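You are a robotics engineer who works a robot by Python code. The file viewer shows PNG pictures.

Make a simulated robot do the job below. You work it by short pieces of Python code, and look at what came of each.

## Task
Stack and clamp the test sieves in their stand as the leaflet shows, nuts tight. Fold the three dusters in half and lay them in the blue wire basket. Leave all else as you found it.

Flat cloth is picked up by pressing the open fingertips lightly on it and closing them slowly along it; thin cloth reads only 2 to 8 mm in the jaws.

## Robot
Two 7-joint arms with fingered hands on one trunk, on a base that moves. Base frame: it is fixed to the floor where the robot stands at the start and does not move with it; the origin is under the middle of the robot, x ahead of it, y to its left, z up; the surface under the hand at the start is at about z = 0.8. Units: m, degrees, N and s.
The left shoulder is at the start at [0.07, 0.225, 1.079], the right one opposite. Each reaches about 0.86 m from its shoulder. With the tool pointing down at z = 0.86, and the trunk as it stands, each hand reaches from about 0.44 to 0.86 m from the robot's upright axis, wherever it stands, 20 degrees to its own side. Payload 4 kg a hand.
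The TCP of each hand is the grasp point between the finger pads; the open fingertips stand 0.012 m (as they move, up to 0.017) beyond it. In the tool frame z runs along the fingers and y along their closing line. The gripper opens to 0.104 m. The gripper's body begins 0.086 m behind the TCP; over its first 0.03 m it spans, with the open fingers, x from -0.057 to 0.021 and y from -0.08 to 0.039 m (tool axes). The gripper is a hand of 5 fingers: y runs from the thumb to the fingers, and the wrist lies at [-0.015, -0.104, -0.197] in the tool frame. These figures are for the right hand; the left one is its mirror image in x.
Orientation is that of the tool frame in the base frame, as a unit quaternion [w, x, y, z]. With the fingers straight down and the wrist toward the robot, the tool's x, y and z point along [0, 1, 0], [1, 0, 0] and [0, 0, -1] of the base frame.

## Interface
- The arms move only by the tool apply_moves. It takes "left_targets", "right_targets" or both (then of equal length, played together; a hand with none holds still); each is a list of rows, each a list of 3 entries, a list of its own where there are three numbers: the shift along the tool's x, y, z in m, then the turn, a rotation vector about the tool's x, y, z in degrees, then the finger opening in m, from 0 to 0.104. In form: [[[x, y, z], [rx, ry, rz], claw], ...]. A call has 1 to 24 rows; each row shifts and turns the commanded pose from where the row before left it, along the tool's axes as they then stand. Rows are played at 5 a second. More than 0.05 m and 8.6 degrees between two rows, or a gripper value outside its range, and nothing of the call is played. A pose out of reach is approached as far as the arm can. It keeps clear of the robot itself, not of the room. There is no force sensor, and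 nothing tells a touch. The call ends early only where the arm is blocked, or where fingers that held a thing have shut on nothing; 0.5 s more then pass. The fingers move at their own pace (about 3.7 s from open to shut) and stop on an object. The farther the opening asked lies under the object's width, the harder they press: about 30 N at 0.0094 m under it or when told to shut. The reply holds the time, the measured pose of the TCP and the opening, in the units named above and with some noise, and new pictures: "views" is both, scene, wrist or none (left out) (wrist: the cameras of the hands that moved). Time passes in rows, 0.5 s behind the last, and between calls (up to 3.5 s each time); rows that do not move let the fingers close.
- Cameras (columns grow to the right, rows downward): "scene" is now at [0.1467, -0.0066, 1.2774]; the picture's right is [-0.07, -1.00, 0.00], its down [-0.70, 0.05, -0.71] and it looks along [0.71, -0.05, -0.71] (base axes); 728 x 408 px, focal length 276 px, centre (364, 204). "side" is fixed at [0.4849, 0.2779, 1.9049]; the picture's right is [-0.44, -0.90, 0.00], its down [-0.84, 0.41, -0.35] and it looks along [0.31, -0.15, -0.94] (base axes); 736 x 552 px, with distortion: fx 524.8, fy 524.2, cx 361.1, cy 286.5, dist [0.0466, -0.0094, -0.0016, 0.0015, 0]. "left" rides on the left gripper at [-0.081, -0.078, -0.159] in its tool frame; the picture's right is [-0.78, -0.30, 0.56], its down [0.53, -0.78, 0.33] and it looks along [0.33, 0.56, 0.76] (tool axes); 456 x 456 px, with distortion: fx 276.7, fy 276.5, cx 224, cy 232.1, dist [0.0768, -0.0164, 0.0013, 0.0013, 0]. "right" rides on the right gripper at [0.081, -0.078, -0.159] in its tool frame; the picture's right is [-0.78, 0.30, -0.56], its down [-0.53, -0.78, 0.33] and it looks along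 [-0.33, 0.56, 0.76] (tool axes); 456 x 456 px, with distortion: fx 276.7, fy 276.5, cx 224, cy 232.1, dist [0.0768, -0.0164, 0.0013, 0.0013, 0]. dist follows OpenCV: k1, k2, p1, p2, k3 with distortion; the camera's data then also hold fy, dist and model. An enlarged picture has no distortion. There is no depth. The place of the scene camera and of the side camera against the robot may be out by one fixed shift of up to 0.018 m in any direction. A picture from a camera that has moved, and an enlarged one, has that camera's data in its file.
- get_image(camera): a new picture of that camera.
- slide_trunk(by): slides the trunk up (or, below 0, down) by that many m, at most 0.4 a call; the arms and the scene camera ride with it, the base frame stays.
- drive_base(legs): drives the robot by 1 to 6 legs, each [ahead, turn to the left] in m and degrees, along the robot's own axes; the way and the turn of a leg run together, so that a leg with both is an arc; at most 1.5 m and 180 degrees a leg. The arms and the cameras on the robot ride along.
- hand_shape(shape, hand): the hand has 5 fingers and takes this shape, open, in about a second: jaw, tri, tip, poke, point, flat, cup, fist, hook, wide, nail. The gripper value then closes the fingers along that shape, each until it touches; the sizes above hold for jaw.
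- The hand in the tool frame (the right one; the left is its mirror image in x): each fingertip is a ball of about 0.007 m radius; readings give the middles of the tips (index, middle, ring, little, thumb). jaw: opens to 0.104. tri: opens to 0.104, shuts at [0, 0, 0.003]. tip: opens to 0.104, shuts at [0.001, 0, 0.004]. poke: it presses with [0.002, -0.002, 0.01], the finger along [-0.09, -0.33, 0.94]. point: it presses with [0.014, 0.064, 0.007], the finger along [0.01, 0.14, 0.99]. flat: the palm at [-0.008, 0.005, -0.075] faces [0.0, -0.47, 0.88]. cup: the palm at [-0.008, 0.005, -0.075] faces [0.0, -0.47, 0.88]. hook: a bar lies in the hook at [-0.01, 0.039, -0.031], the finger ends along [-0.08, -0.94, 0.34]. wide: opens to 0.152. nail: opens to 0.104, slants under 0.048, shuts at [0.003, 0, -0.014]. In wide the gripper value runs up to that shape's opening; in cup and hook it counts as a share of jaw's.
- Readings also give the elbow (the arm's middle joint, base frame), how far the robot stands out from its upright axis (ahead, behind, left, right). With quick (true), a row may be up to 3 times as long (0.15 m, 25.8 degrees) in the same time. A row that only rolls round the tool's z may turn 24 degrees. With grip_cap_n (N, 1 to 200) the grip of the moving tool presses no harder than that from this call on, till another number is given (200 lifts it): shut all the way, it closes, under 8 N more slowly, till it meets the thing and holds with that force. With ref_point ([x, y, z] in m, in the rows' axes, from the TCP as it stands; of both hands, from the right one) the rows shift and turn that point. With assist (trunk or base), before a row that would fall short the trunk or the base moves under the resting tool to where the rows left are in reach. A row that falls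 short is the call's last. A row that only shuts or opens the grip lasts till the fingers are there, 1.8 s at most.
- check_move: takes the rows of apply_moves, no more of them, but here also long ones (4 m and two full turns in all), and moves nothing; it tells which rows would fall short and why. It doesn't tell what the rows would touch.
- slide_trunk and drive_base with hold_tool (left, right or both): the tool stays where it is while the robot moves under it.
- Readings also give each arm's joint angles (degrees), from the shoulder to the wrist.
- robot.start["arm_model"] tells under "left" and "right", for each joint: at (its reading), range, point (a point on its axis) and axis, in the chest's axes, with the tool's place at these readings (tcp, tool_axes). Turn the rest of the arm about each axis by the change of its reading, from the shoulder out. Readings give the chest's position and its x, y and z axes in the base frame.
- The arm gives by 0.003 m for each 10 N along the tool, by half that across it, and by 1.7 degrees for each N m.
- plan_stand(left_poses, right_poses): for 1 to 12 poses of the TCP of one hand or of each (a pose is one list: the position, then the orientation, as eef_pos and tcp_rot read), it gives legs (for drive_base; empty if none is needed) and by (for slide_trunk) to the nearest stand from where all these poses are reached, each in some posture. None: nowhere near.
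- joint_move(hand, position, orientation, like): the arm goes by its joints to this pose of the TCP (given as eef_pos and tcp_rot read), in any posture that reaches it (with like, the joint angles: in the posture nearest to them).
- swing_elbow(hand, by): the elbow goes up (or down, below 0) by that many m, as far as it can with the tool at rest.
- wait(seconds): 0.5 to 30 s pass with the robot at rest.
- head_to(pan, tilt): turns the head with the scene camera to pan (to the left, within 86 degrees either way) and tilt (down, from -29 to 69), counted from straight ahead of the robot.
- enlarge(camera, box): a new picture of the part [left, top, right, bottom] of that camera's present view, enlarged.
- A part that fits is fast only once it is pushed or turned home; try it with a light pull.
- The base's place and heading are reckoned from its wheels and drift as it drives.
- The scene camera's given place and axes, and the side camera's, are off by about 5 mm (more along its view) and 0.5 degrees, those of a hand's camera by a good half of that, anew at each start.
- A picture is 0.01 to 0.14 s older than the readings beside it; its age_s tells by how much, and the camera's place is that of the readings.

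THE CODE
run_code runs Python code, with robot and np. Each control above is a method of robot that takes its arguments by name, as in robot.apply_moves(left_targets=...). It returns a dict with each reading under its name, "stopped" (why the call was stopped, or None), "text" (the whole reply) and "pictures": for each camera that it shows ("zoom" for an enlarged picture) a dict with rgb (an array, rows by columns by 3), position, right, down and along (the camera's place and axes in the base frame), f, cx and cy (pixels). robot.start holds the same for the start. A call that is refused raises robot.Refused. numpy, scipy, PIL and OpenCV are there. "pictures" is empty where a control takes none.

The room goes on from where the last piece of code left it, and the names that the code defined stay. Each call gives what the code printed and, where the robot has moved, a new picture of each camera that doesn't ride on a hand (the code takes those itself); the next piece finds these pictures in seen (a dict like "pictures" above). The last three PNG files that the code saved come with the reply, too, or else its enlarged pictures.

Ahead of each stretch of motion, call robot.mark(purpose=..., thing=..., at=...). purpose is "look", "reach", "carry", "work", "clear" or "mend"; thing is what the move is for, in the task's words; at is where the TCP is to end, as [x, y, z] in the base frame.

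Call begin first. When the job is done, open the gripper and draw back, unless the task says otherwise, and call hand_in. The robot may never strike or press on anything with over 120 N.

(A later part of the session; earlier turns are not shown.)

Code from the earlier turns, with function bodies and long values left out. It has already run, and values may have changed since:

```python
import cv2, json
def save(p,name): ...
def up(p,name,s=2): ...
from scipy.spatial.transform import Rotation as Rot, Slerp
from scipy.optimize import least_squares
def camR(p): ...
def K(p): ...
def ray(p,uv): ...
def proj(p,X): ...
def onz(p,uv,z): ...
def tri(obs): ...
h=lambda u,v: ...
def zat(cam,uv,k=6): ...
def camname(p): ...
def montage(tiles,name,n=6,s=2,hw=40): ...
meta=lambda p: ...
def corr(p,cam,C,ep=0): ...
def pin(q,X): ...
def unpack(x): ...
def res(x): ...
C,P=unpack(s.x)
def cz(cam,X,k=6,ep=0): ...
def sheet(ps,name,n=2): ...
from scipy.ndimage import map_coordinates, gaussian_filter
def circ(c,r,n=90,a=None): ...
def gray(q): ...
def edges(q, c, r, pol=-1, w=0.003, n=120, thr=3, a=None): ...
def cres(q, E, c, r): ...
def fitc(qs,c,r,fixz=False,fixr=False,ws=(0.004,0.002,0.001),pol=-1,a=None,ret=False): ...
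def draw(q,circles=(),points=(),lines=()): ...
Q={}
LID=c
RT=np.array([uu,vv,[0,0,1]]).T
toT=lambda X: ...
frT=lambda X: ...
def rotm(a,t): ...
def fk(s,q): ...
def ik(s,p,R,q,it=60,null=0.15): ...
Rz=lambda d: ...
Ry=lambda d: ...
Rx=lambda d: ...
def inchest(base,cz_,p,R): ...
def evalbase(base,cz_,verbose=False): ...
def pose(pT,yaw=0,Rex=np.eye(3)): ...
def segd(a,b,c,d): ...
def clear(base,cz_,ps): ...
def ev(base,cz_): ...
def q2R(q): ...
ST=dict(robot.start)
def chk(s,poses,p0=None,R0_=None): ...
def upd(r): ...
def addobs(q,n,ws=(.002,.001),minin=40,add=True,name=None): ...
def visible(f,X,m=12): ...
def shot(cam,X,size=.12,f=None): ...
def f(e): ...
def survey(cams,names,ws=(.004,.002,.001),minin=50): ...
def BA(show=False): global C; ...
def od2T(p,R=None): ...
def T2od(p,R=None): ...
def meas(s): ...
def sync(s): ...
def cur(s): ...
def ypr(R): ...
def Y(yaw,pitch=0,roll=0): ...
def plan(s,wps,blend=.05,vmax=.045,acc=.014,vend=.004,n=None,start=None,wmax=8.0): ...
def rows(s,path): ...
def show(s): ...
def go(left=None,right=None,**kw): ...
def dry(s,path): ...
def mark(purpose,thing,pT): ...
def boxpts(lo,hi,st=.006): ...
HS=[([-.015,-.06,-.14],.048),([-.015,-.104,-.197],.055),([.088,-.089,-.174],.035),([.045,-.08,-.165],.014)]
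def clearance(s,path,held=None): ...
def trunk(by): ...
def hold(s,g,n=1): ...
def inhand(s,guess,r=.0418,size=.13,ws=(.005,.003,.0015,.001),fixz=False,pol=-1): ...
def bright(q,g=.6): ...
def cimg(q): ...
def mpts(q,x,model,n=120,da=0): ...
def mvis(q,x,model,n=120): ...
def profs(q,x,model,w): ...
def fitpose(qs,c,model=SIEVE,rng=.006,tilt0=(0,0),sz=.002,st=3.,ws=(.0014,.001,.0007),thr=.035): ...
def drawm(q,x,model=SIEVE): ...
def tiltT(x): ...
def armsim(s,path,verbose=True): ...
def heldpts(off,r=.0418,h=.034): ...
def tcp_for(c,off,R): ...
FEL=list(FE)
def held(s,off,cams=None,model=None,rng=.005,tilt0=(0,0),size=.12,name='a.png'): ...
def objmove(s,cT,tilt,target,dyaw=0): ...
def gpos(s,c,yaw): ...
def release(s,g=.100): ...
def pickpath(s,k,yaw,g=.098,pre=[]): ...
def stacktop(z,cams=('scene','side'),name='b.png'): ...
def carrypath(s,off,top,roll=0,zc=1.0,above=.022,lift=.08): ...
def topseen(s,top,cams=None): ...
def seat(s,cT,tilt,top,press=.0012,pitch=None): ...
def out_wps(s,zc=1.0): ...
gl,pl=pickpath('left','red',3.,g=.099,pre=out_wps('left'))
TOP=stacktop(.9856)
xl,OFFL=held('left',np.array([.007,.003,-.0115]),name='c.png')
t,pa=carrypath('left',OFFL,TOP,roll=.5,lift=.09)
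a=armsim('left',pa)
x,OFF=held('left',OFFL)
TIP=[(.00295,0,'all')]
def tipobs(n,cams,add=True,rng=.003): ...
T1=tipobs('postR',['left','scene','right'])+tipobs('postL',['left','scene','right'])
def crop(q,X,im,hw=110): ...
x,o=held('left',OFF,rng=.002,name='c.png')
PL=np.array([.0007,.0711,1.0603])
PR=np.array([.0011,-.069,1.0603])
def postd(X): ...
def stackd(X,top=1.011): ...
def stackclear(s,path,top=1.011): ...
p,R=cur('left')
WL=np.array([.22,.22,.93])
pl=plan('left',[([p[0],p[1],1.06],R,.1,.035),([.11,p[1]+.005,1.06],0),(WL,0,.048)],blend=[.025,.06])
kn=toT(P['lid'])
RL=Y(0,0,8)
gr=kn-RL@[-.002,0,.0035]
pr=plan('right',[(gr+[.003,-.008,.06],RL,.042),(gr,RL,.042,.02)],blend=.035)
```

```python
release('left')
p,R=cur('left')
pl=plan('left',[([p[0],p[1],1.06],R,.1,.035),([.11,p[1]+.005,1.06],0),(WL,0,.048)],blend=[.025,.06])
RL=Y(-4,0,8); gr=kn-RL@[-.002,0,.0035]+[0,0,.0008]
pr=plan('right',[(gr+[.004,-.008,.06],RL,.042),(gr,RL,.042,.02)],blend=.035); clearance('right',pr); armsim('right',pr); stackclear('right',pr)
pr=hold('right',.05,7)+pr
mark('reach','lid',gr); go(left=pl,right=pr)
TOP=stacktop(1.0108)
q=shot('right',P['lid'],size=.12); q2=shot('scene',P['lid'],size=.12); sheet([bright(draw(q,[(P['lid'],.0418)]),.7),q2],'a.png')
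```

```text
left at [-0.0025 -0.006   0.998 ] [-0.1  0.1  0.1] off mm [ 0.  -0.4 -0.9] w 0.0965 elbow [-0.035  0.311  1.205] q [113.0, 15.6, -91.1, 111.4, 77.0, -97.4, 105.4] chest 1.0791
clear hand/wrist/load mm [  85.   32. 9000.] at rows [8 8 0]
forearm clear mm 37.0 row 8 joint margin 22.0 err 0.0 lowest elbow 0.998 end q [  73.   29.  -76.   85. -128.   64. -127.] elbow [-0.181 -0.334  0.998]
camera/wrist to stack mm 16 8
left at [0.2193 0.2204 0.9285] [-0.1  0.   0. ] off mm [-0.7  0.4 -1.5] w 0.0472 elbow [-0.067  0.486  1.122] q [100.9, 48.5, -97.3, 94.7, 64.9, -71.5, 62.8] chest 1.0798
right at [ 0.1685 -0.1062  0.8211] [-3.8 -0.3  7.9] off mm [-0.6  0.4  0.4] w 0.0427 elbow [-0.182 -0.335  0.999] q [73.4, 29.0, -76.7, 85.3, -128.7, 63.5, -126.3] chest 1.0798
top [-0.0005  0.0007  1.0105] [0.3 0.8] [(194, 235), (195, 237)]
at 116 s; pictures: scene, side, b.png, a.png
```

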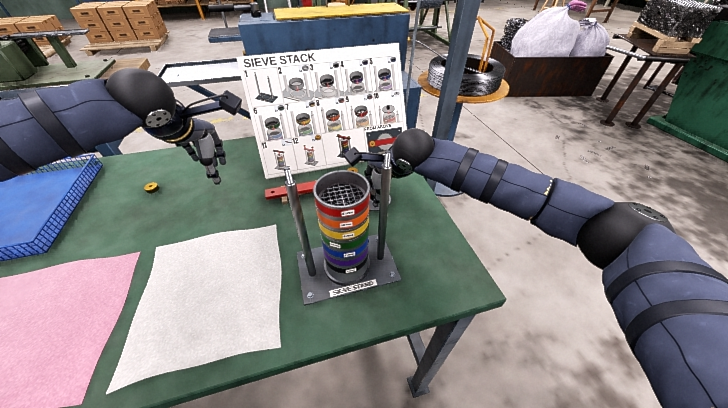

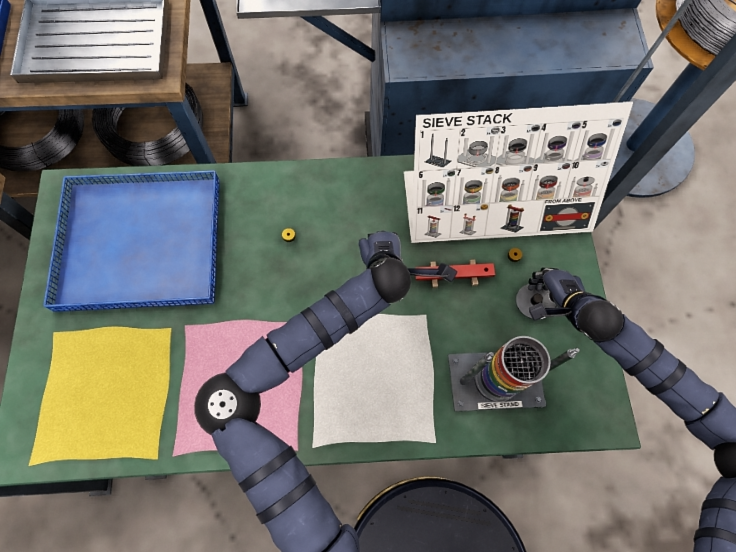

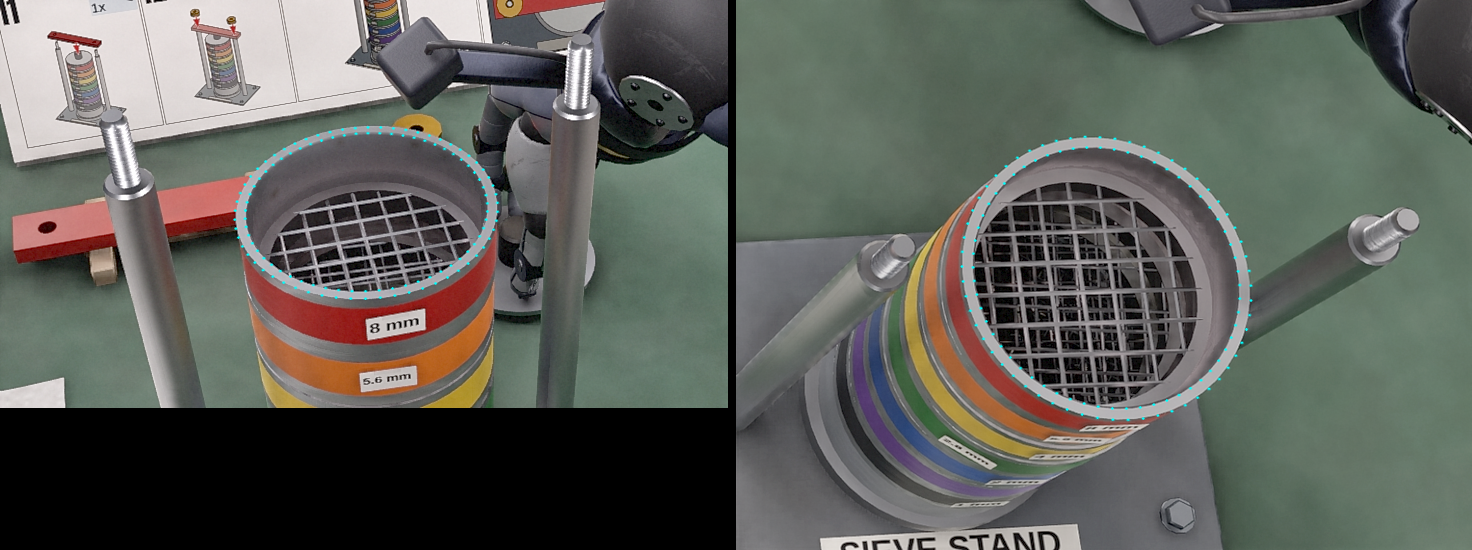

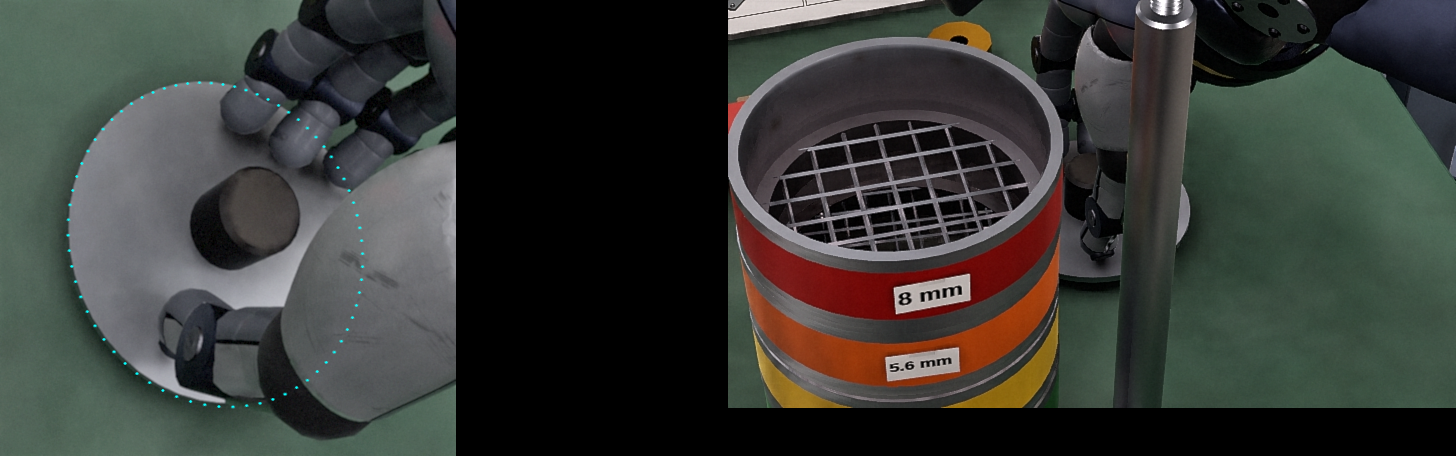

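```python
go(right=hold('right',.008,2),grip_cap_n=14); print(ST['right_fingertips']); FEL.remove('lid')
LIDM=[(.0418,0,'all')]
p,R=meas('right'); x,OFF=held('right',R.T@(toT(P['lid'])-p),model=LIDM,rng=.004)
print(survey(['left'],['barL','barR','nutR']))
```

```text
right at [ 0.1682 -0.1055  0.8205] [-3.8 -0.2  7.8] off mm [-0.9  1.1 -0.2] w 0.0151 elbow [-0.182 -0.335  0.999] q [73.3, 28.9, -76.7, 85.3, -128.7, 63.5, -126.4] chest 1.0798
[[0.0053, 0.0122, 0.0046], [-0.012, 0.014, 0.0033], [-0.0279, 0.008, -0.0003], [-0.0415, 0.01, -0.0113], [-0.0001, -0.0161, 0.003]]
 hand cam [ 0.17   -0.1083  0.8039] [-0.1 -0.1] [(74, 82)]
 all [ 0.17   -0.1083  0.8039] [0.1 0. ] [(73, 85), (42, 50)] in tool [-0.0049  0.0019  0.0161]
[('left', 'barL', [-0.2, -0.1])]
at 117 s; pictures: scene, side, a.png
```

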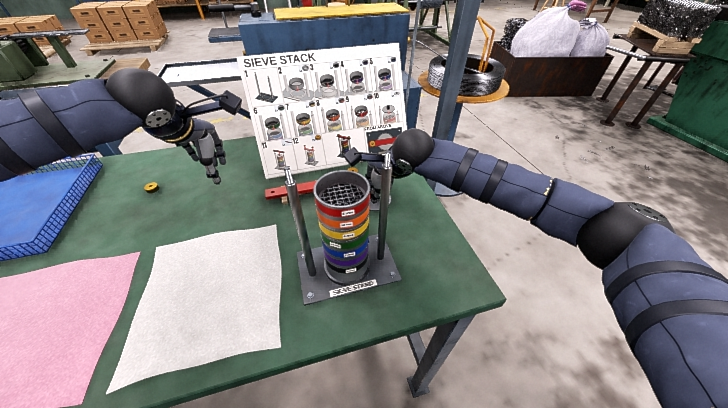

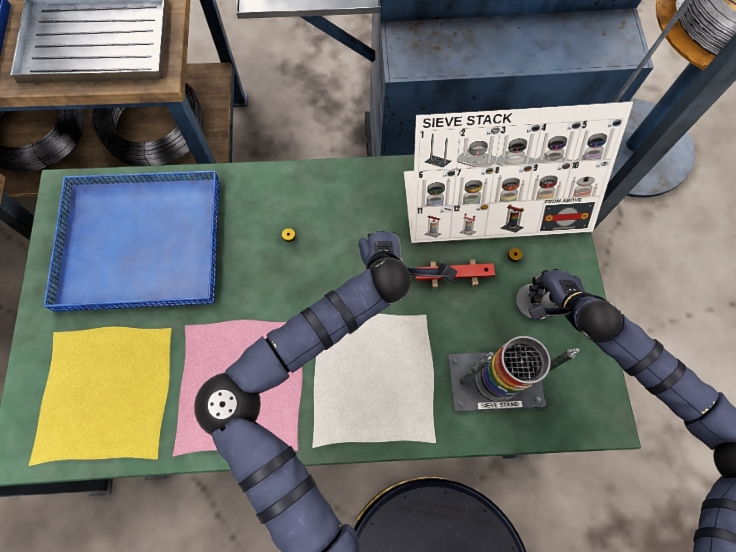

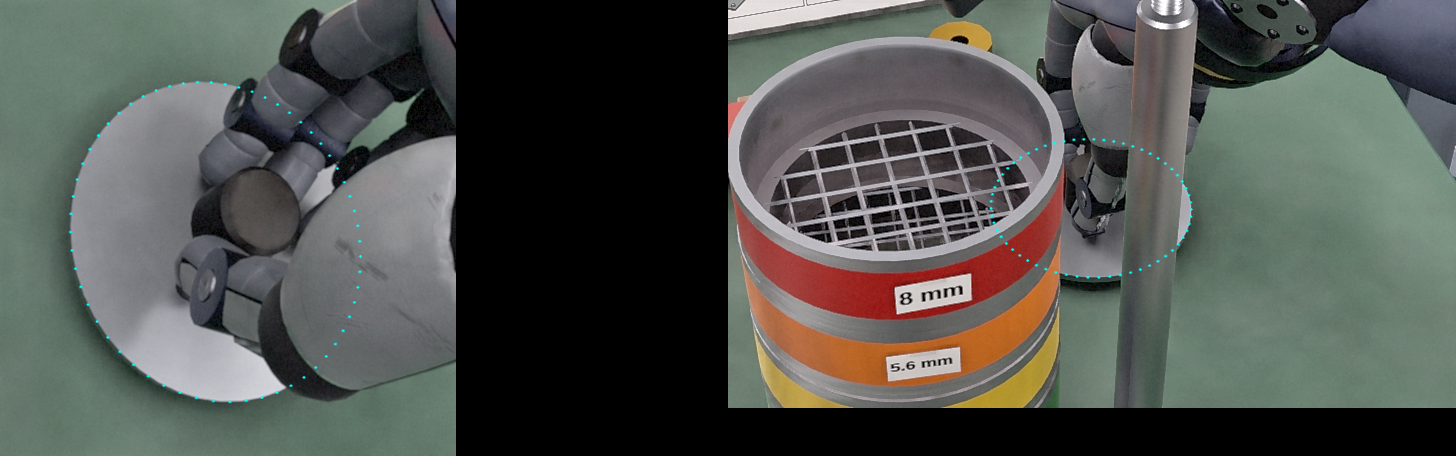

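```python
p=cur('right')[0]; R=cur('right')[1]; t=tcp_for(TOP+[0,0,.002+.018],OFF,R)
pa=plan('right',[(p+[0,0,.17],None),([.11,t[1]-.005,1.062],None),([t[0],t[1],1.062],None,None,.03),(t,None,None,.02)],blend=[.06,.04,.02])
hp=np.vstack([circ(OFF+[0,0,dz],.0418,40) for dz in(0,.0075)])
o=clearance('right',pa,hp); a=armsim('right',pa); sc=stackclear('right',pa); print('lid to stack',min(stackd(hp@R.T+p).min() for p,R,g in pa))
assert o.min()>.005 and a[:,0].min()>.015 and sc>.01
mark('carry','lid',t-[0,0,.018]); go(right=pa)
x,OFF=held('right',OFF,model=LIDM,rng=.004); topseen('right',TOP)
```

```text
clear hand/wrist/load mm [26. 32. 20.] at rows [12  0 12]
forearm clear mm 37.0 row 0 joint margin 15.0 err 0.0 lowest elbow 1.006 end q [  96.   24.  -66.  115. -110.   99. -100.] elbow [-0.158 -0.314  1.122]
camera/wrist to stack mm 17 0
lid to stack 0.006228264952350848
right at [-0.0036  0.0029  1.0459] [-3.9 -0.   7.9] off mm [-1.4 -0.6 -1.2] w 0.0101 elbow [-0.163 -0.319  1.132] q [98.5, 25.1, -68.2, 115.8, -108.1, 97.3, -98.7] chest 1.0797
 hand cam [-0.0021 -0.0006  1.0285] [-1.1 -0.9] [(57, 79)]
 all [-0.0023 -0.0005  1.0279] [ 1.6 -1.6] [(61, 84), (47, 79)] in tool [-0.0057  0.0015  0.0174]
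 top in right [0.0001 0.0006 1.0105] [(78, 105)]
 top in scene [0.0001 0.0005 1.0105] [(116, 133)]
at 120 s; pictures: scene, side, a.png
```

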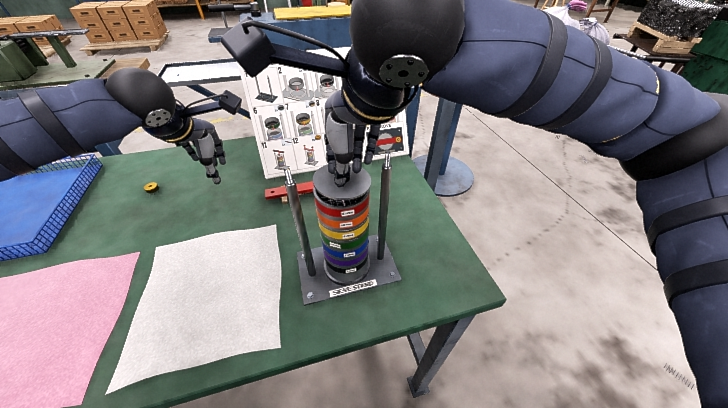

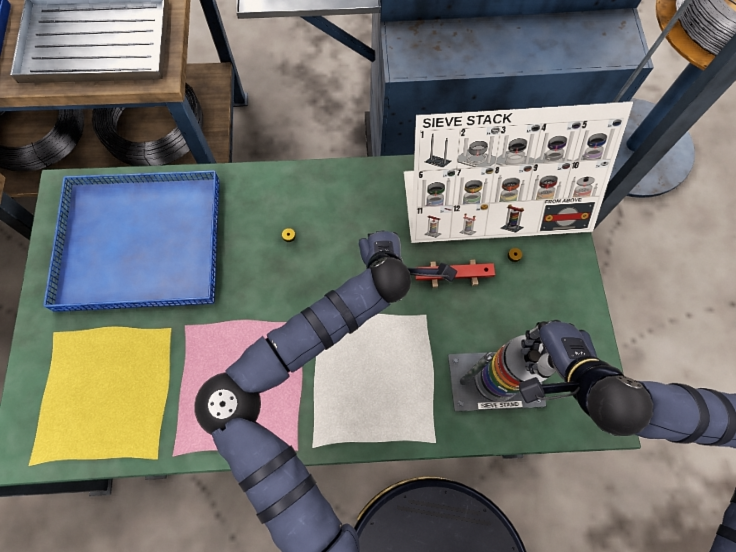

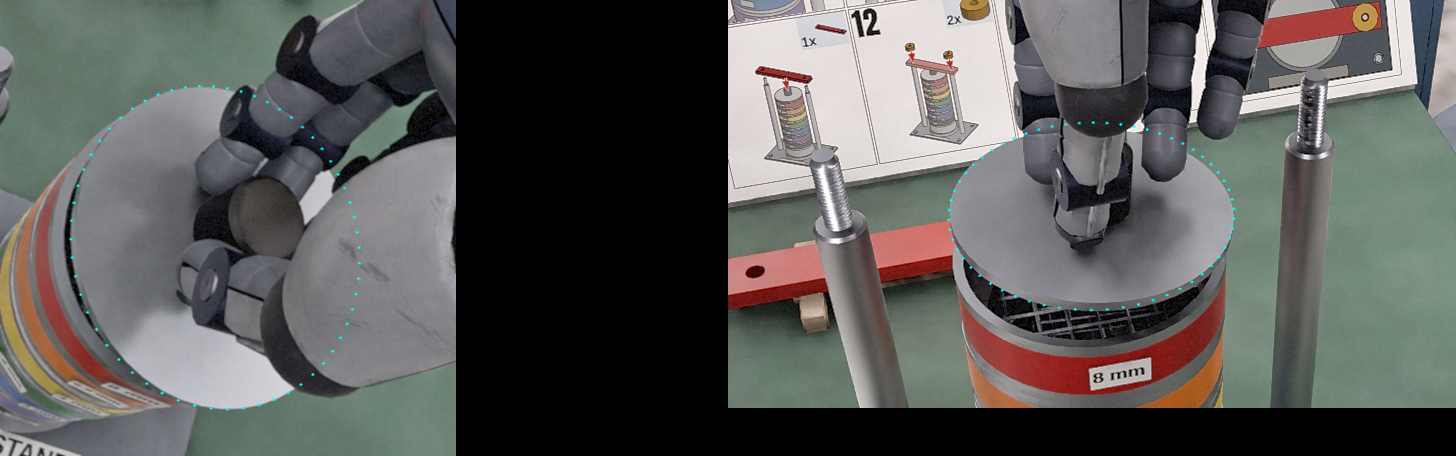

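```python
print(ST['right_fingertips'])
LIDM=[(.0418,0,'all'),(.0418,-.002,'near'),(.0099,.0214,'all'),(.011,0,'near')]
print('ref',[(lambda x,i:(toT(x[:3]),tiltT(x),i))(*fitpose(Q['lid'],LID,[(.0418,0,'all'),(.0418,-hh,'near'),(.0099,.0214,'all'),(.011,0,'near')],rng=0)) for hh in(.0015,.002,.0025)])
p,R=meas('right'); c=frT(p+R@OFF); qs=[shot(cm,c,size=.11) for cm in('right','scene','side')]
res_=[]
for tx in(-5,-2.5,0,2.5,5):
    for ty in(-6,-3,0,3,6):
        t0=(RT@np.radians([tx,ty,0]))[:2]; xx,i=fitpose(qs[:2],c,LIDM,rng=0,tilt0=t0,st=10,ws=(.002,.0014,.001,.0007)); res_.append((sum(a for a,b in i),xx,i))
res_.sort(key=lambda r:-r[0])
for n,xx,i in res_[:5]: print(n,toT(xx[:3]),tiltT(xx),i)
x=res_[0][1]; sheet([drawm(q,x,LIDM) for q in qs[:2]],'a.png')
```

```text
[[0.0062, 0.0096, 0.0038], [-0.0105, 0.0137, 0.0048], [-0.0278, 0.0062, -0.0002], [-0.0422, 0.0085, -0.0117], [-0.0001, -0.0161, 0.003]]
ref [(array([ 0.1692, -0.1101,  0.8039]), array([ 0. , -0.1]), [(221, 319), (182, 235), (230, 281)]), (array([ 0.1692, -0.1101,  0.8039]), array([ 0. , -0.1]), [(214, 289), (180, 238), (222, 261)]), (array([ 0.1692, -0.1101,  0.8039]), array([ 0.1, -0.1]), [(211, 277), (207, 259), (235, 268)])]
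298 [-0.0021 -0.0008  1.0276] [4.7 0.2] [(154, 221), (144, 205)]
298 [-0.0021 -0.0008  1.0275] [4.8 0.2] [(157, 227), (141, 205)]
298 [-0.0021 -0.0008  1.0276] [4.7 0.2] [(155, 223), (143, 205)]
274 [-0.0022 -0.0005  1.028 ] [4.5 0.9] [(150, 221), (124, 203)]
272 [-0.0022 -0.0004  1.028 ] [4.2 1. ] [(151, 201), (121, 192)]
at 120 s; pictures: a.png
```

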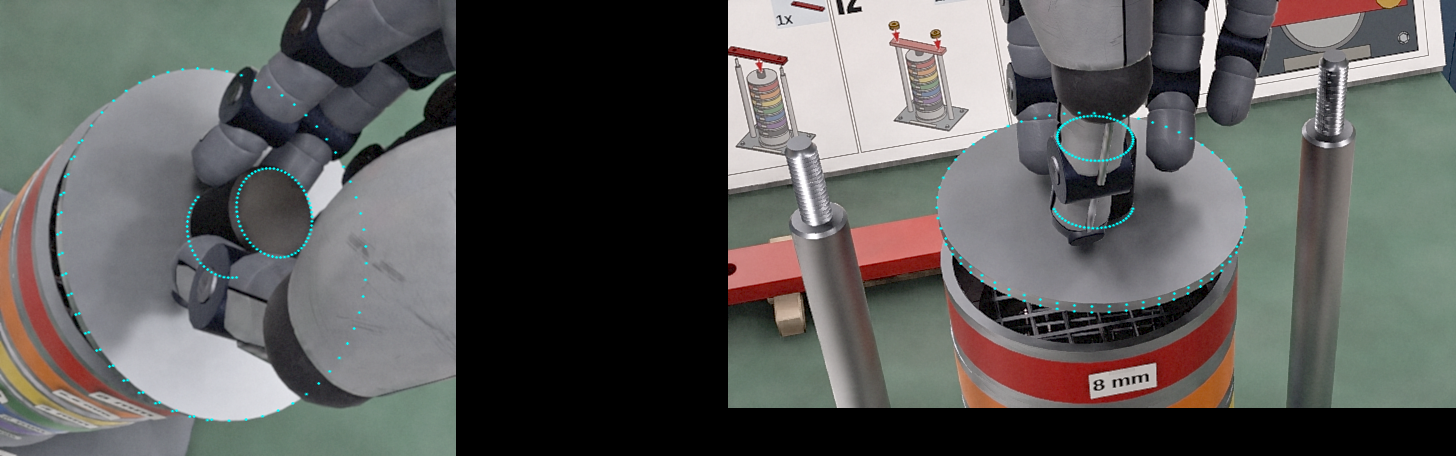

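```python
LIDM[1]=(.0418,-.0025,'near'); p,R=meas('right'); OFF=R.T@(toT(x[:3])-p)
seat('right',toT(x[:3]),(4.7,.2),[.0002,.0007,1.0105],press=.0012,pitch=.0025)
x,o=held('right',OFF,model=LIDM,rng=.003); print(ST['right_fingertips'])
```

```text
right at [-0.0003  0.0061  1.0301] [-3.8 -0.6  3.4] off mm [-0.4 -0.4 -0.8] w 0.0113 elbow [-0.155 -0.307  1.135] q [99.0, 22.7, -71.5, 115.3, -110.4, 98.9, -99.0] chest 1.0797
 hand cam [0.0008 0.0011 1.0125] [0.4 0.1] [(154, 230)]
 all [0.0006 0.0014 1.013 ] [0.6 0.2] [(150, 232), (122, 214)] in tool [-0.0057  0.0011  0.0168]
[[0.0062, 0.0096, 0.0038], [-0.0115, 0.0142, 0.0039], [-0.0278, 0.0062, -0.0002], [-0.0422, 0.0085, -0.0117], [-0.0001, -0.0161, 0.003]]
at 122 s; pictures: scene, side, a.png
```

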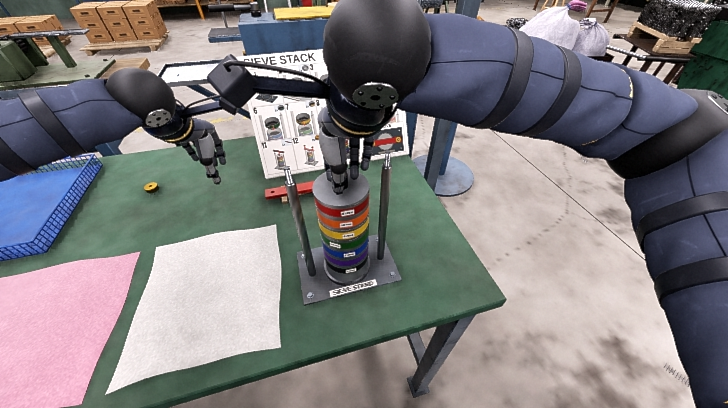

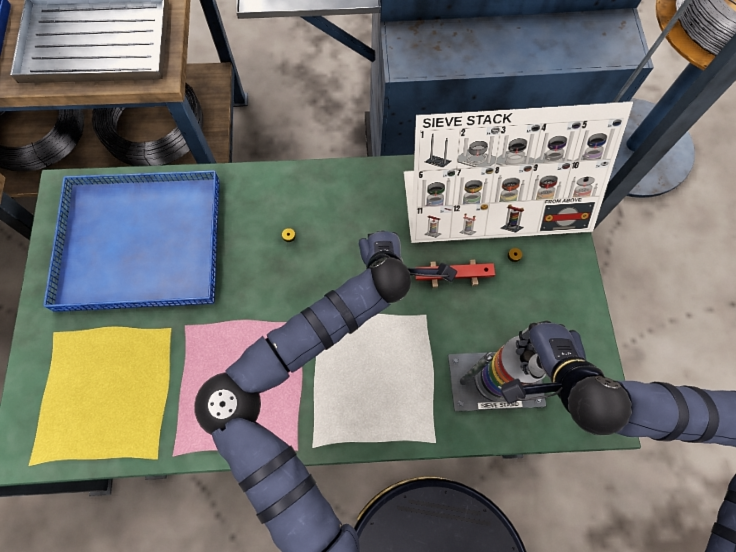

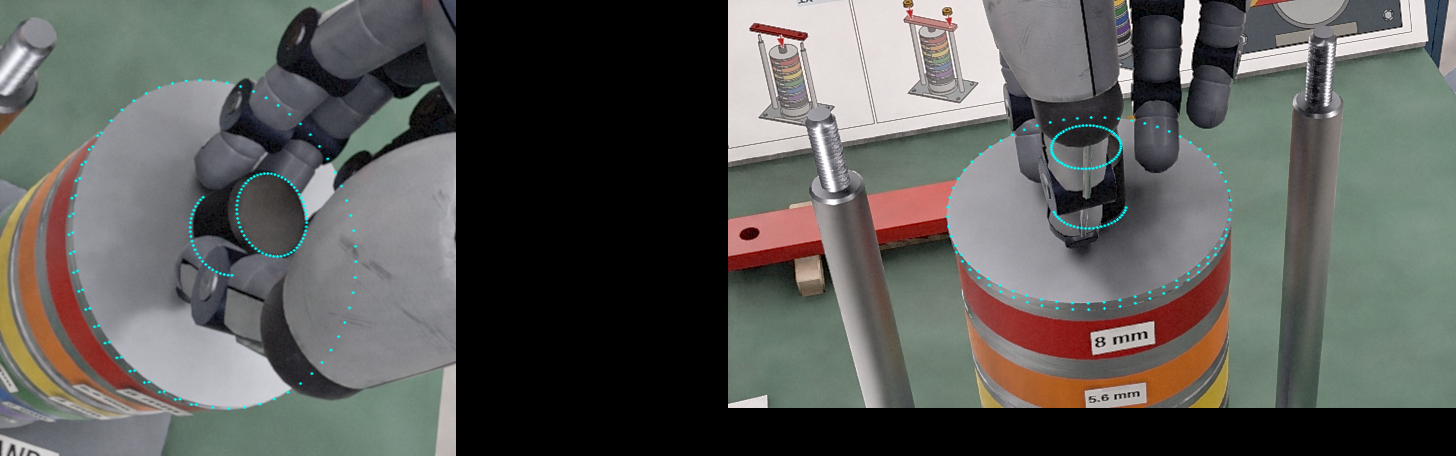

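```python
bl,br=toT(P['barL']),toT(P['barR']); bc=(bl+br)/2; print(bl,br,toT(P['nutL']),toT(P['nutR']))
def boxlines(c,e,L,Wd,Th):
    n=np.array([e[1],-e[0],0]); k=[c+a*L/2*e+b*Wd/2*n for a,b in((1,1),(1,-1),(-1,-1),(-1,1))]; dz=np.array([0,0,-Th])
    return [(frT(k[i]),frT(k[(i+1)%4])) for i in range(4)]+[(frT(k[i]+dz),frT(k[(i+1)%4]+dz)) for i in range(4)]
e=(bl-br)/np.linalg.norm(bl-br)
qa=shot('left',frT(bl),size=.07); qb=shot('scene',frT(bl-[0,.01,0]),size=.05); qc=shot('scene',P['nutL'],size=.05); qd=shot('side',frT(bl),size=.05)
N_=P['nutL']; cs=[(N_,.0155),(N_-[0,0,.012],.0155),(N_-[0,0,.0155],.009)]
def cropbig(q,X,im,hw=110,s=2):
    c=crop(q,X,im,hw); return {'rgb':cv2.resize(c['rgb'],None,fx=s,fy=s,interpolation=cv2.INTER_CUBIC)}
ln=boxlines(bc,e,.175,.028,.010)
sheet([draw(bright(qa),lines=ln),cropbig(qb,frT(bl),draw(bright(qb),lines=ln)),cropbig(qc,N_,draw(bright(qc,.5),cs),70,3),cropbig(qd,frT(bl),draw(qd,lines=ln))],'a.png',4)
```

```text
[0.2448 0.1332 0.8181] [ 0.2445 -0.0069  0.8182] [0.3584 0.4358 0.8125] [ 0.2811 -0.0796  0.8126]
at 122 s; pictures: a.png
```

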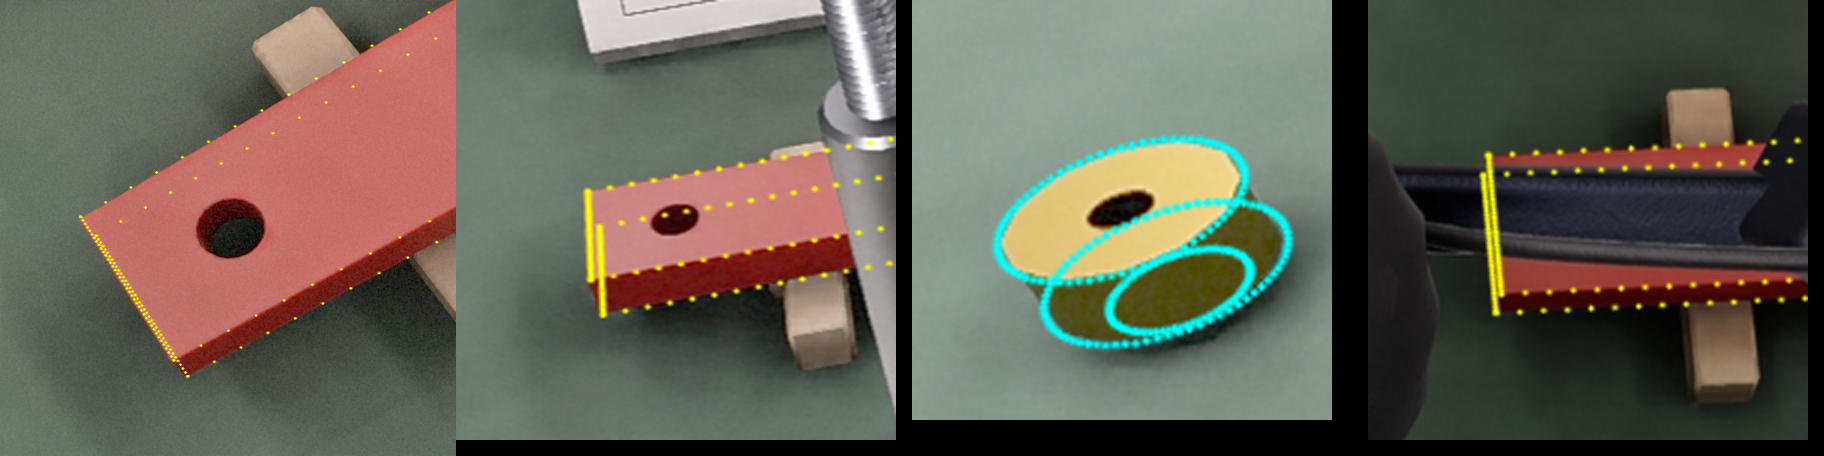

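```python
p,R=cur('right'); mark('clear','lid',p+[0,0,.05]); go(right=hold('right',.042,1))
WR=np.array([.24,-.25,.93])
pr=plan('right',[(p+[0,0,.052],None,.048,.03),([.10,-.06,1.085],0),(WR,0,.048)],blend=[.025,.06]); o=clearance('right',pr); a=armsim('right',pr); assert o[:,:2].min()>.008
gl=bc+[-.002,-.003,-.005+.0035+.0012]; yb=float(np.degrees(np.arctan2(-e[0],e[1])))
pl=plan('left',[(gl+[0,.01,.06],yb,.048),(gl,yb,.048,.02)],blend=.035); o=clearance('left',pl); a=armsim('left',pl); stackclear('left',pl); assert o[:,:2].min()>.008 and a[:,0].min()>.02
pl=hold('left',.048,6)+pl
mark('reach','clamp bar',gl); go(left=pl,right=pr)
q=shot('left',frT(bc),size=.2); sheet([bright(draw(q,lines=ln),.7),shot('scene',frT(bc),size=.12)],'a.png')
qs=[shot(cm,frT([0,0,1.02]),size=.11) for cm in('scene','side')]; xx,i=fitpose(qs,frT([0,0.001,1.013]),LIDM,rng=.002); print(toT(xx[:3]),tiltT(xx),i); sheet([drawm(q,xx,LIDM) for q in qs],'b.png')
```

```text
right at [-0.0004  0.006   1.0301] [-3.8 -0.4  3.4] off mm [-0.4 -0.6 -0.8] w 0.0403 elbow [-0.155 -0.307  1.135] q [99.0, 22.7, -71.4, 115.3, -110.4, 98.9, -99.0] chest 1.0797
clear hand/wrist/load mm [  21.  100. 9000.] at rows [4 0 0]
forearm clear mm 130.0 row 7 joint margin 9.0 err 0.0 lowest elbow 1.07 end q [  87.   27.  -73.   56. -111.   66. -163.] elbow [-0.163 -0.327  1.07 ]
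clear hand/wrist/load mm [ 151.   75. 9000.] at rows [3 8 0]
forearm clear mm 64.0 row 8 joint margin 43.0 err 0.0 lowest elbow 1.073 end q [  89.   22. -101.   74.   56.  -66.   75.] elbow [-0.012  0.341  1.073]
camera/wrist to stack mm 60 8
left at [0.2425 0.0598 0.8172] [-0.1  0.   0. ] off mm [-0.2 -0.4 -0.6] w 0.0472 elbow [-0.012  0.34   1.076] q [90.7, 21.4, -102.7, 74.3, 57.5, -65.2, 76.1] chest 1.0767
right at [ 0.2397 -0.2504  0.9281] [-0.1  0.1  0.1] off mm [-0.3 -0.4 -1.9] w 0.0463 elbow [-0.165 -0.329  1.076] q [89.1, 27.2, -77.3, 55.5, -108.2, 64.2, -162.7] chest 1.0767
[0.     0.001  1.0133] [0.2 0.1] [(180, 270), (204, 302)]
at 127 s; pictures: scene, side, a.png, b.png
```

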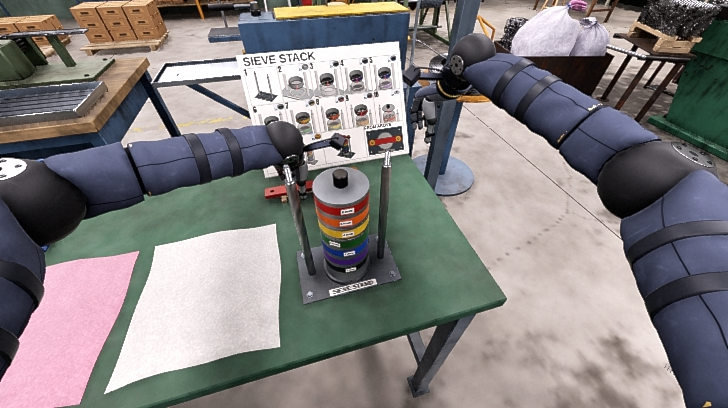

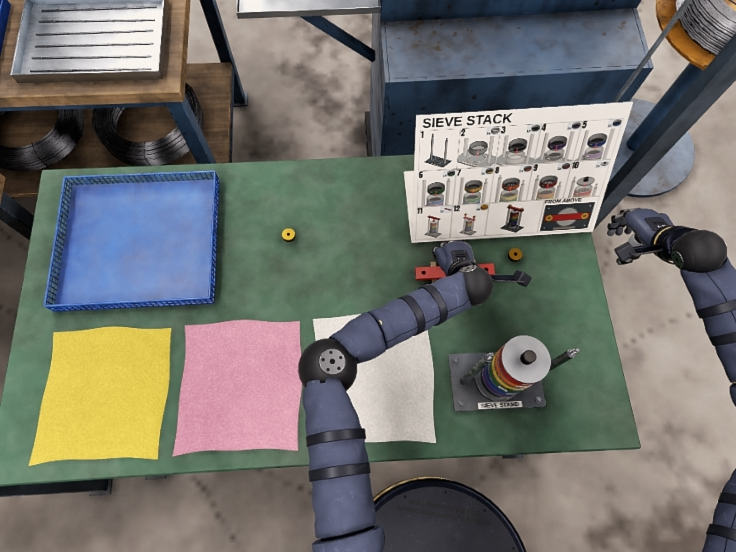

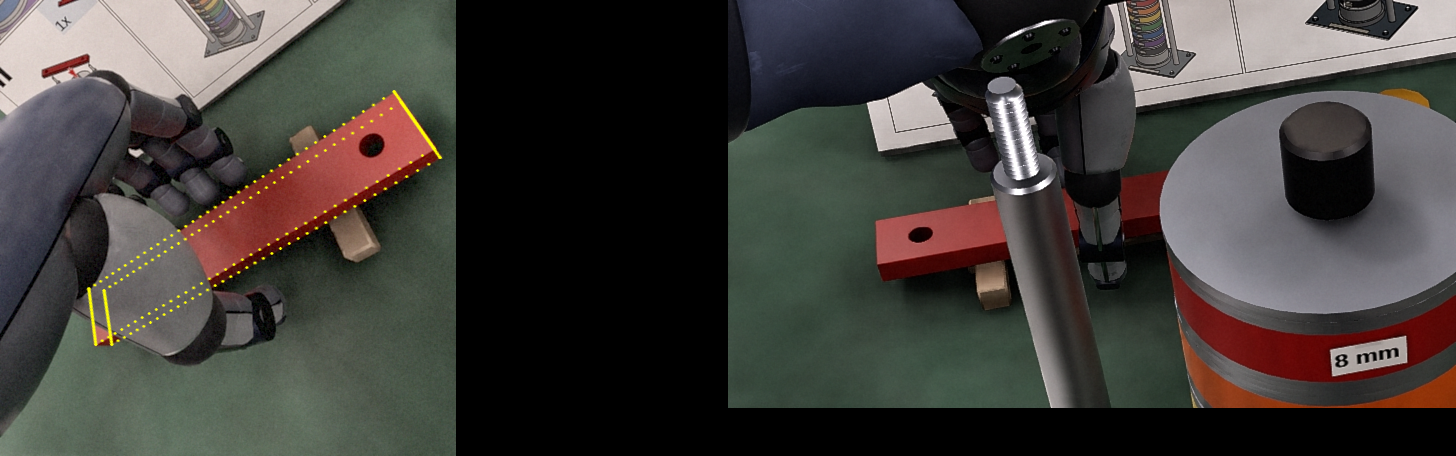

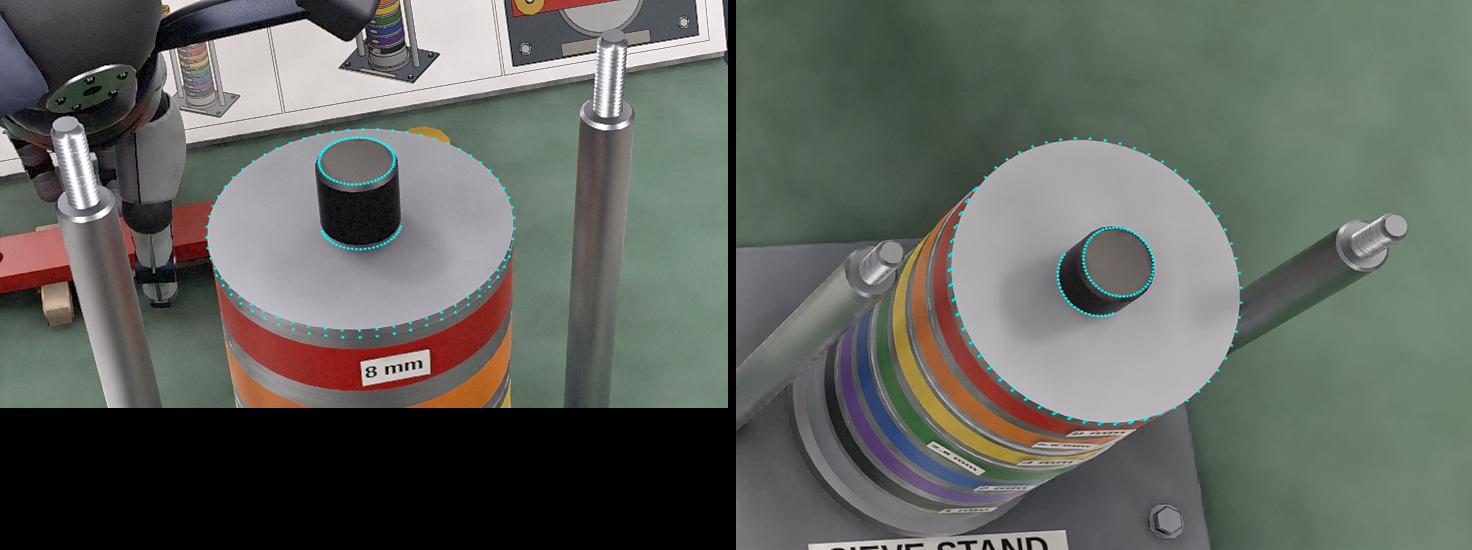

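```python
go(left=hold('left',.012,2),grip_cap_n=20); print(ST['left_fingertips'])
for n in('barL','barR'): FEL.remove(n)
def barmodel(cam_obj):
    X=[];T=[]
    def line(a,b,n):
        a,b=np.array(a,float),np.array(b,float); t=np.linspace(.04,.96,n)[:,None]; X.append(a+(b-a)*t); T.append(np.tile((b-a)/np.linalg.norm(b-a),(n,1)))
    hw,hl,th=.014,.0875,.010
    for su in(1,-1):
        line([su*hw,-hl,0],[su*hw,hl,0],50)
        if su*cam_obj[0]>hw+.01: line([su*hw,-hl,-th],[su*hw,hl,-th],50)
    for sv in(1,-1):
        line([-hw,sv*hl,0],[hw,sv*hl,0],16); a=np.linspace(0,2*np.pi,36,endpoint=False)
        X.append(np.c_[.0049*np.cos(a),sv*.07005+.0049*np.sin(a),0*a]); T.append(np.c_[-np.sin(a),np.cos(a),0*a])
    return np.vstack(X),np.vstack(T)
def fit6(qs,c,R,modelf,ws=(.003,.002,.0012,.0008),thr=.035):
    """c,R in table axes"""
    x=np.r_[c,0,0,0]
    def pose(x): return x[:3],Rot.from_rotvec(x[3:]).as_matrix()@R
    for w in ws:
        E=[]
        for q in qs:
            cc,RR=pose(x); Xo,To=modelf(RR.T@(toT(q['position'])-cc)); U=pin(q,frT(Xo@RR.T+cc)); Tt=pin(q,frT((Xo+1e-4*To)@RR.T+cc))-U
            N=np.c_[Tt[:,1],-Tt[:,0]]; N/=np.linalg.norm(N,axis=1)[:,None]; sc=q['f']/((frT(cc)-q['position'])@q['along'])
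            t=np.arange(-w*sc,w*sc+.01,.33); t-=t.mean(); S=U[:,None]+t[None,:,None]*N[:,None]; H,W=q['rgb'].shape[:2]
            ok=(S.min((1,2))>2)&(S[...,0].max(1)<W-2)&(S[...,1].max(1)<H-2)
            G=np.sqrt(sum(np.gradient(map_coordinates(Lc,[S[...,1]-.5,S[...,0]-.5],order=1,mode='nearest'),.33,axis=1)**2 for Lc in cimg(q)))
            i=G.argmax(1); gm=G.max(1); ok&=(gm>thr)&(i>0)&(i<len(t)-1)
            Wt=np.clip(G-.7*gm[:,None],0,None)*(abs(t[None]-t[i][:,None])<2); tt=(Wt*t).sum(1)/np.maximum(Wt.sum(1),1e-9)
            E.append((q,Xo[ok],(U+tt[:,None]*N)[ok],N[ok],sc))
        def parts(x):
            cc,RR=pose(x); return [np.sum((pin(q,frT(Xo@RR.T+cc))-Ue)*N,1)/sc*1000 for q,Xo,Ue,N,sc in E]
        x=least_squares(lambda x:np.concatenate(parts(x)+[(x[:3]-c)*100,x[3:]*3]),x,loss='cauchy',f_scale=.2*max(1,w/.0012),x_scale=[.001]*3+[.02]*3).x
    return (*pose(x),[(int((abs(r)<.3).sum()),len(r)) for r in parts(x)])
def draw6(q,c,R,modelf):
    im=bright(q,.7)['rgb'].copy(); Xo,_=modelf(R.T@(toT(q['position'])-c))
    for u in pin(q,frT(Xo@R.T+c)): cv2.circle(im,(int((u[0]-.5)*16),int((u[1]-.5)*16)),12,(0,255,255),-1,cv2.LINE_AA,4)
    return {'rgb':im}
eul=lambda R:Rot.from_matrix(R).as_euler('ZYX',degrees=True).round(2)
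def barheld(c,R,size=.19,cams=('left','scene')):
    qs=[shot(cm,frT(c+([0,-.02,0] if cm=='left' else [0,0,0])),size=size if cm=='left' else size*.65) for cm in cams]; c,R,i=fit6(qs,c,R,barmodel); print('bar',c,eul(R),i,'holes',c+R@[0,.07005,0],c+R@[0,-.07005,0])
    sheet([draw6(q,c,R,barmodel) for q in qs],'a.png'); return c,R
cb,Rb=barheld(bc,Rz(yb))
```

```text
left at [0.2422 0.0603 0.8165] [-0.1 -0.1  0.1] off mm [-0.4  0.2 -1.3] w 0.0212 elbow [-0.012  0.34   1.076] q [90.7, 21.5, -102.7, 74.4, 57.4, -65.2, 76.1] chest 1.0768
[[-0.0049, 0.0177, 0.0042], [0.0107, 0.0181, 0.0035], [0.0271, 0.0166, -0.0003], [0.0421, 0.0143, -0.0117], [-0.0009, -0.0193, 0.003]]
bar [0.2429 0.063  0.8187] [3.68 0.69 0.16] [(125, 163), (103, 124)] holes [0.2384 0.1329 0.8189] [ 0.2474 -0.0069  0.8185]
at 128 s; pictures: scene, side, a.png
```

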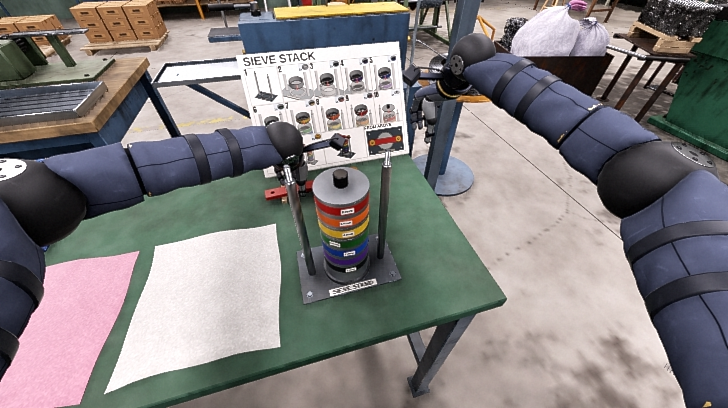

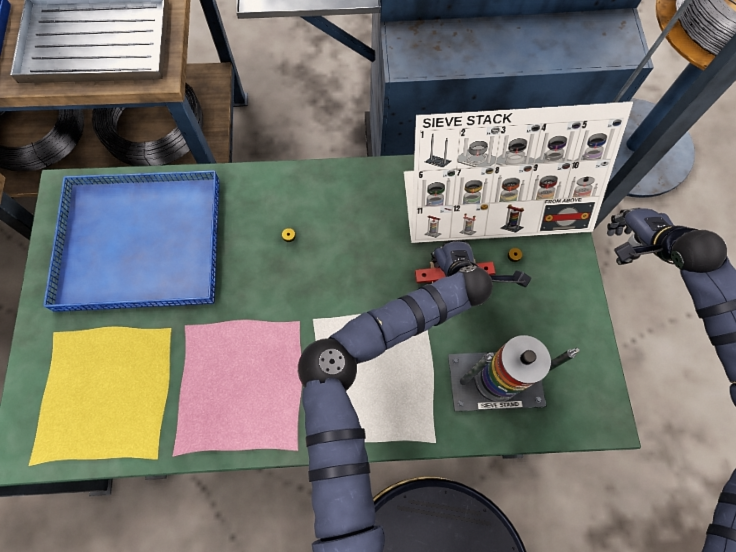

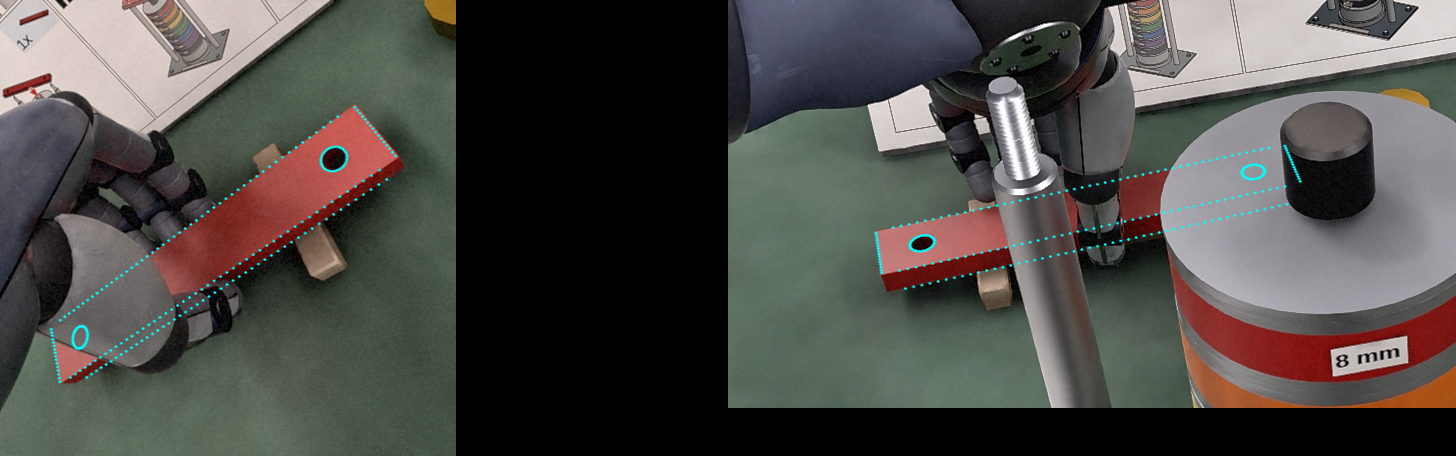

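```python
def rel(s,c,R):
    p,Rt=meas(s); return Rt.T@(c-p),Rt.T@R
def fromrel(s,o,Ro):
    p,Rt=meas(s); return p+Rt@o,Rt@Ro
def cmd_for(s,c,R,ct,Rt):
    Rc=Rt@R.T; p,Rh=cur(s); return np.array(ct)+Rc@(p-c),Rc@Rh
BO=rel('left',cb,Rb); SC=(PL+PR)/2; es=(PL-PR)/np.linalg.norm(PL-PR); RS=Rz(np.degrees(np.arctan2(-es[0],es[1])))
t,R1=cmd_for('left',cb,Rb,SC+[0,0,.020],RS); p=cur('left')[0]
pa=plan('left',[(p+[0,0,.15],None),([.10,t[1]+.005,t[2]+.022],R1),(t+[0,0,.02],R1,None,.03),(t,R1,None,.02)],blend=[.07,.04,.015])
hp=boxpts([-.014,-.0875,-.01],[.014,.0875,0],.004)@BO[1].T+BO[0]
o=clearance('left',pa,hp); a=armsim('left',pa); stackclear('left',pa); assert o.min()>.007 and a[:,0].min()>.02
mark('carry','clamp bar',t-[0,0,.035]); go(left=pa); print(ST['left_fingertips'])
cb,Rb=barheld(*fromrel('left',*BO),size=.2)
T1=tipobs('postR',['left','scene'],rng=.002)+tipobs('postL',['scene'],rng=.002)
```

```text
clear hand/wrist/load mm [42. 75. 11.] at rows [13  0 13]
forearm clear mm 64.0 row 0 joint margin 15.0 err 0.0 lowest elbow 1.084 end q [120.  17. -85. 106.  84. -99.  94.] elbow [-0.054  0.325  1.24 ]
camera/wrist to stack mm 62 0
left at [ 0.0003 -0.002   1.078 ] [-3.5 -0.6 -0.2] off mm [-0.2 -0.2 -1.5] w 0.0207 elbow [-0.051  0.324  1.238] q [119.3, 17.2, -84.8, 106.1, 83.2, -99.7, 95.0] chest 1.0789
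[[-0.0049, 0.0177, 0.0042], [0.0107, 0.0181, 0.0035], [0.0273, 0.017, -0.0004], [0.0421, 0.0143, -0.0117], [0.0003, -0.0194, 0.0029]]
bar [0.0007 0.0011 1.0799] [-0.36  0.19 -0.62] [(95, 138), (177, 244)] holes [0.0011 0.0711 1.0791] [ 0.0003 -0.069   1.0806]
postR left [-0.0019 -0.0686  1.0603] [(25, 26)]
postR scene [-0.0019 -0.0688  1.0603] [(66, 68)]
postL scene [-0.003   0.0719  1.0603] [(84, 88)]
at 131 s; pictures: scene, side, a.png
```

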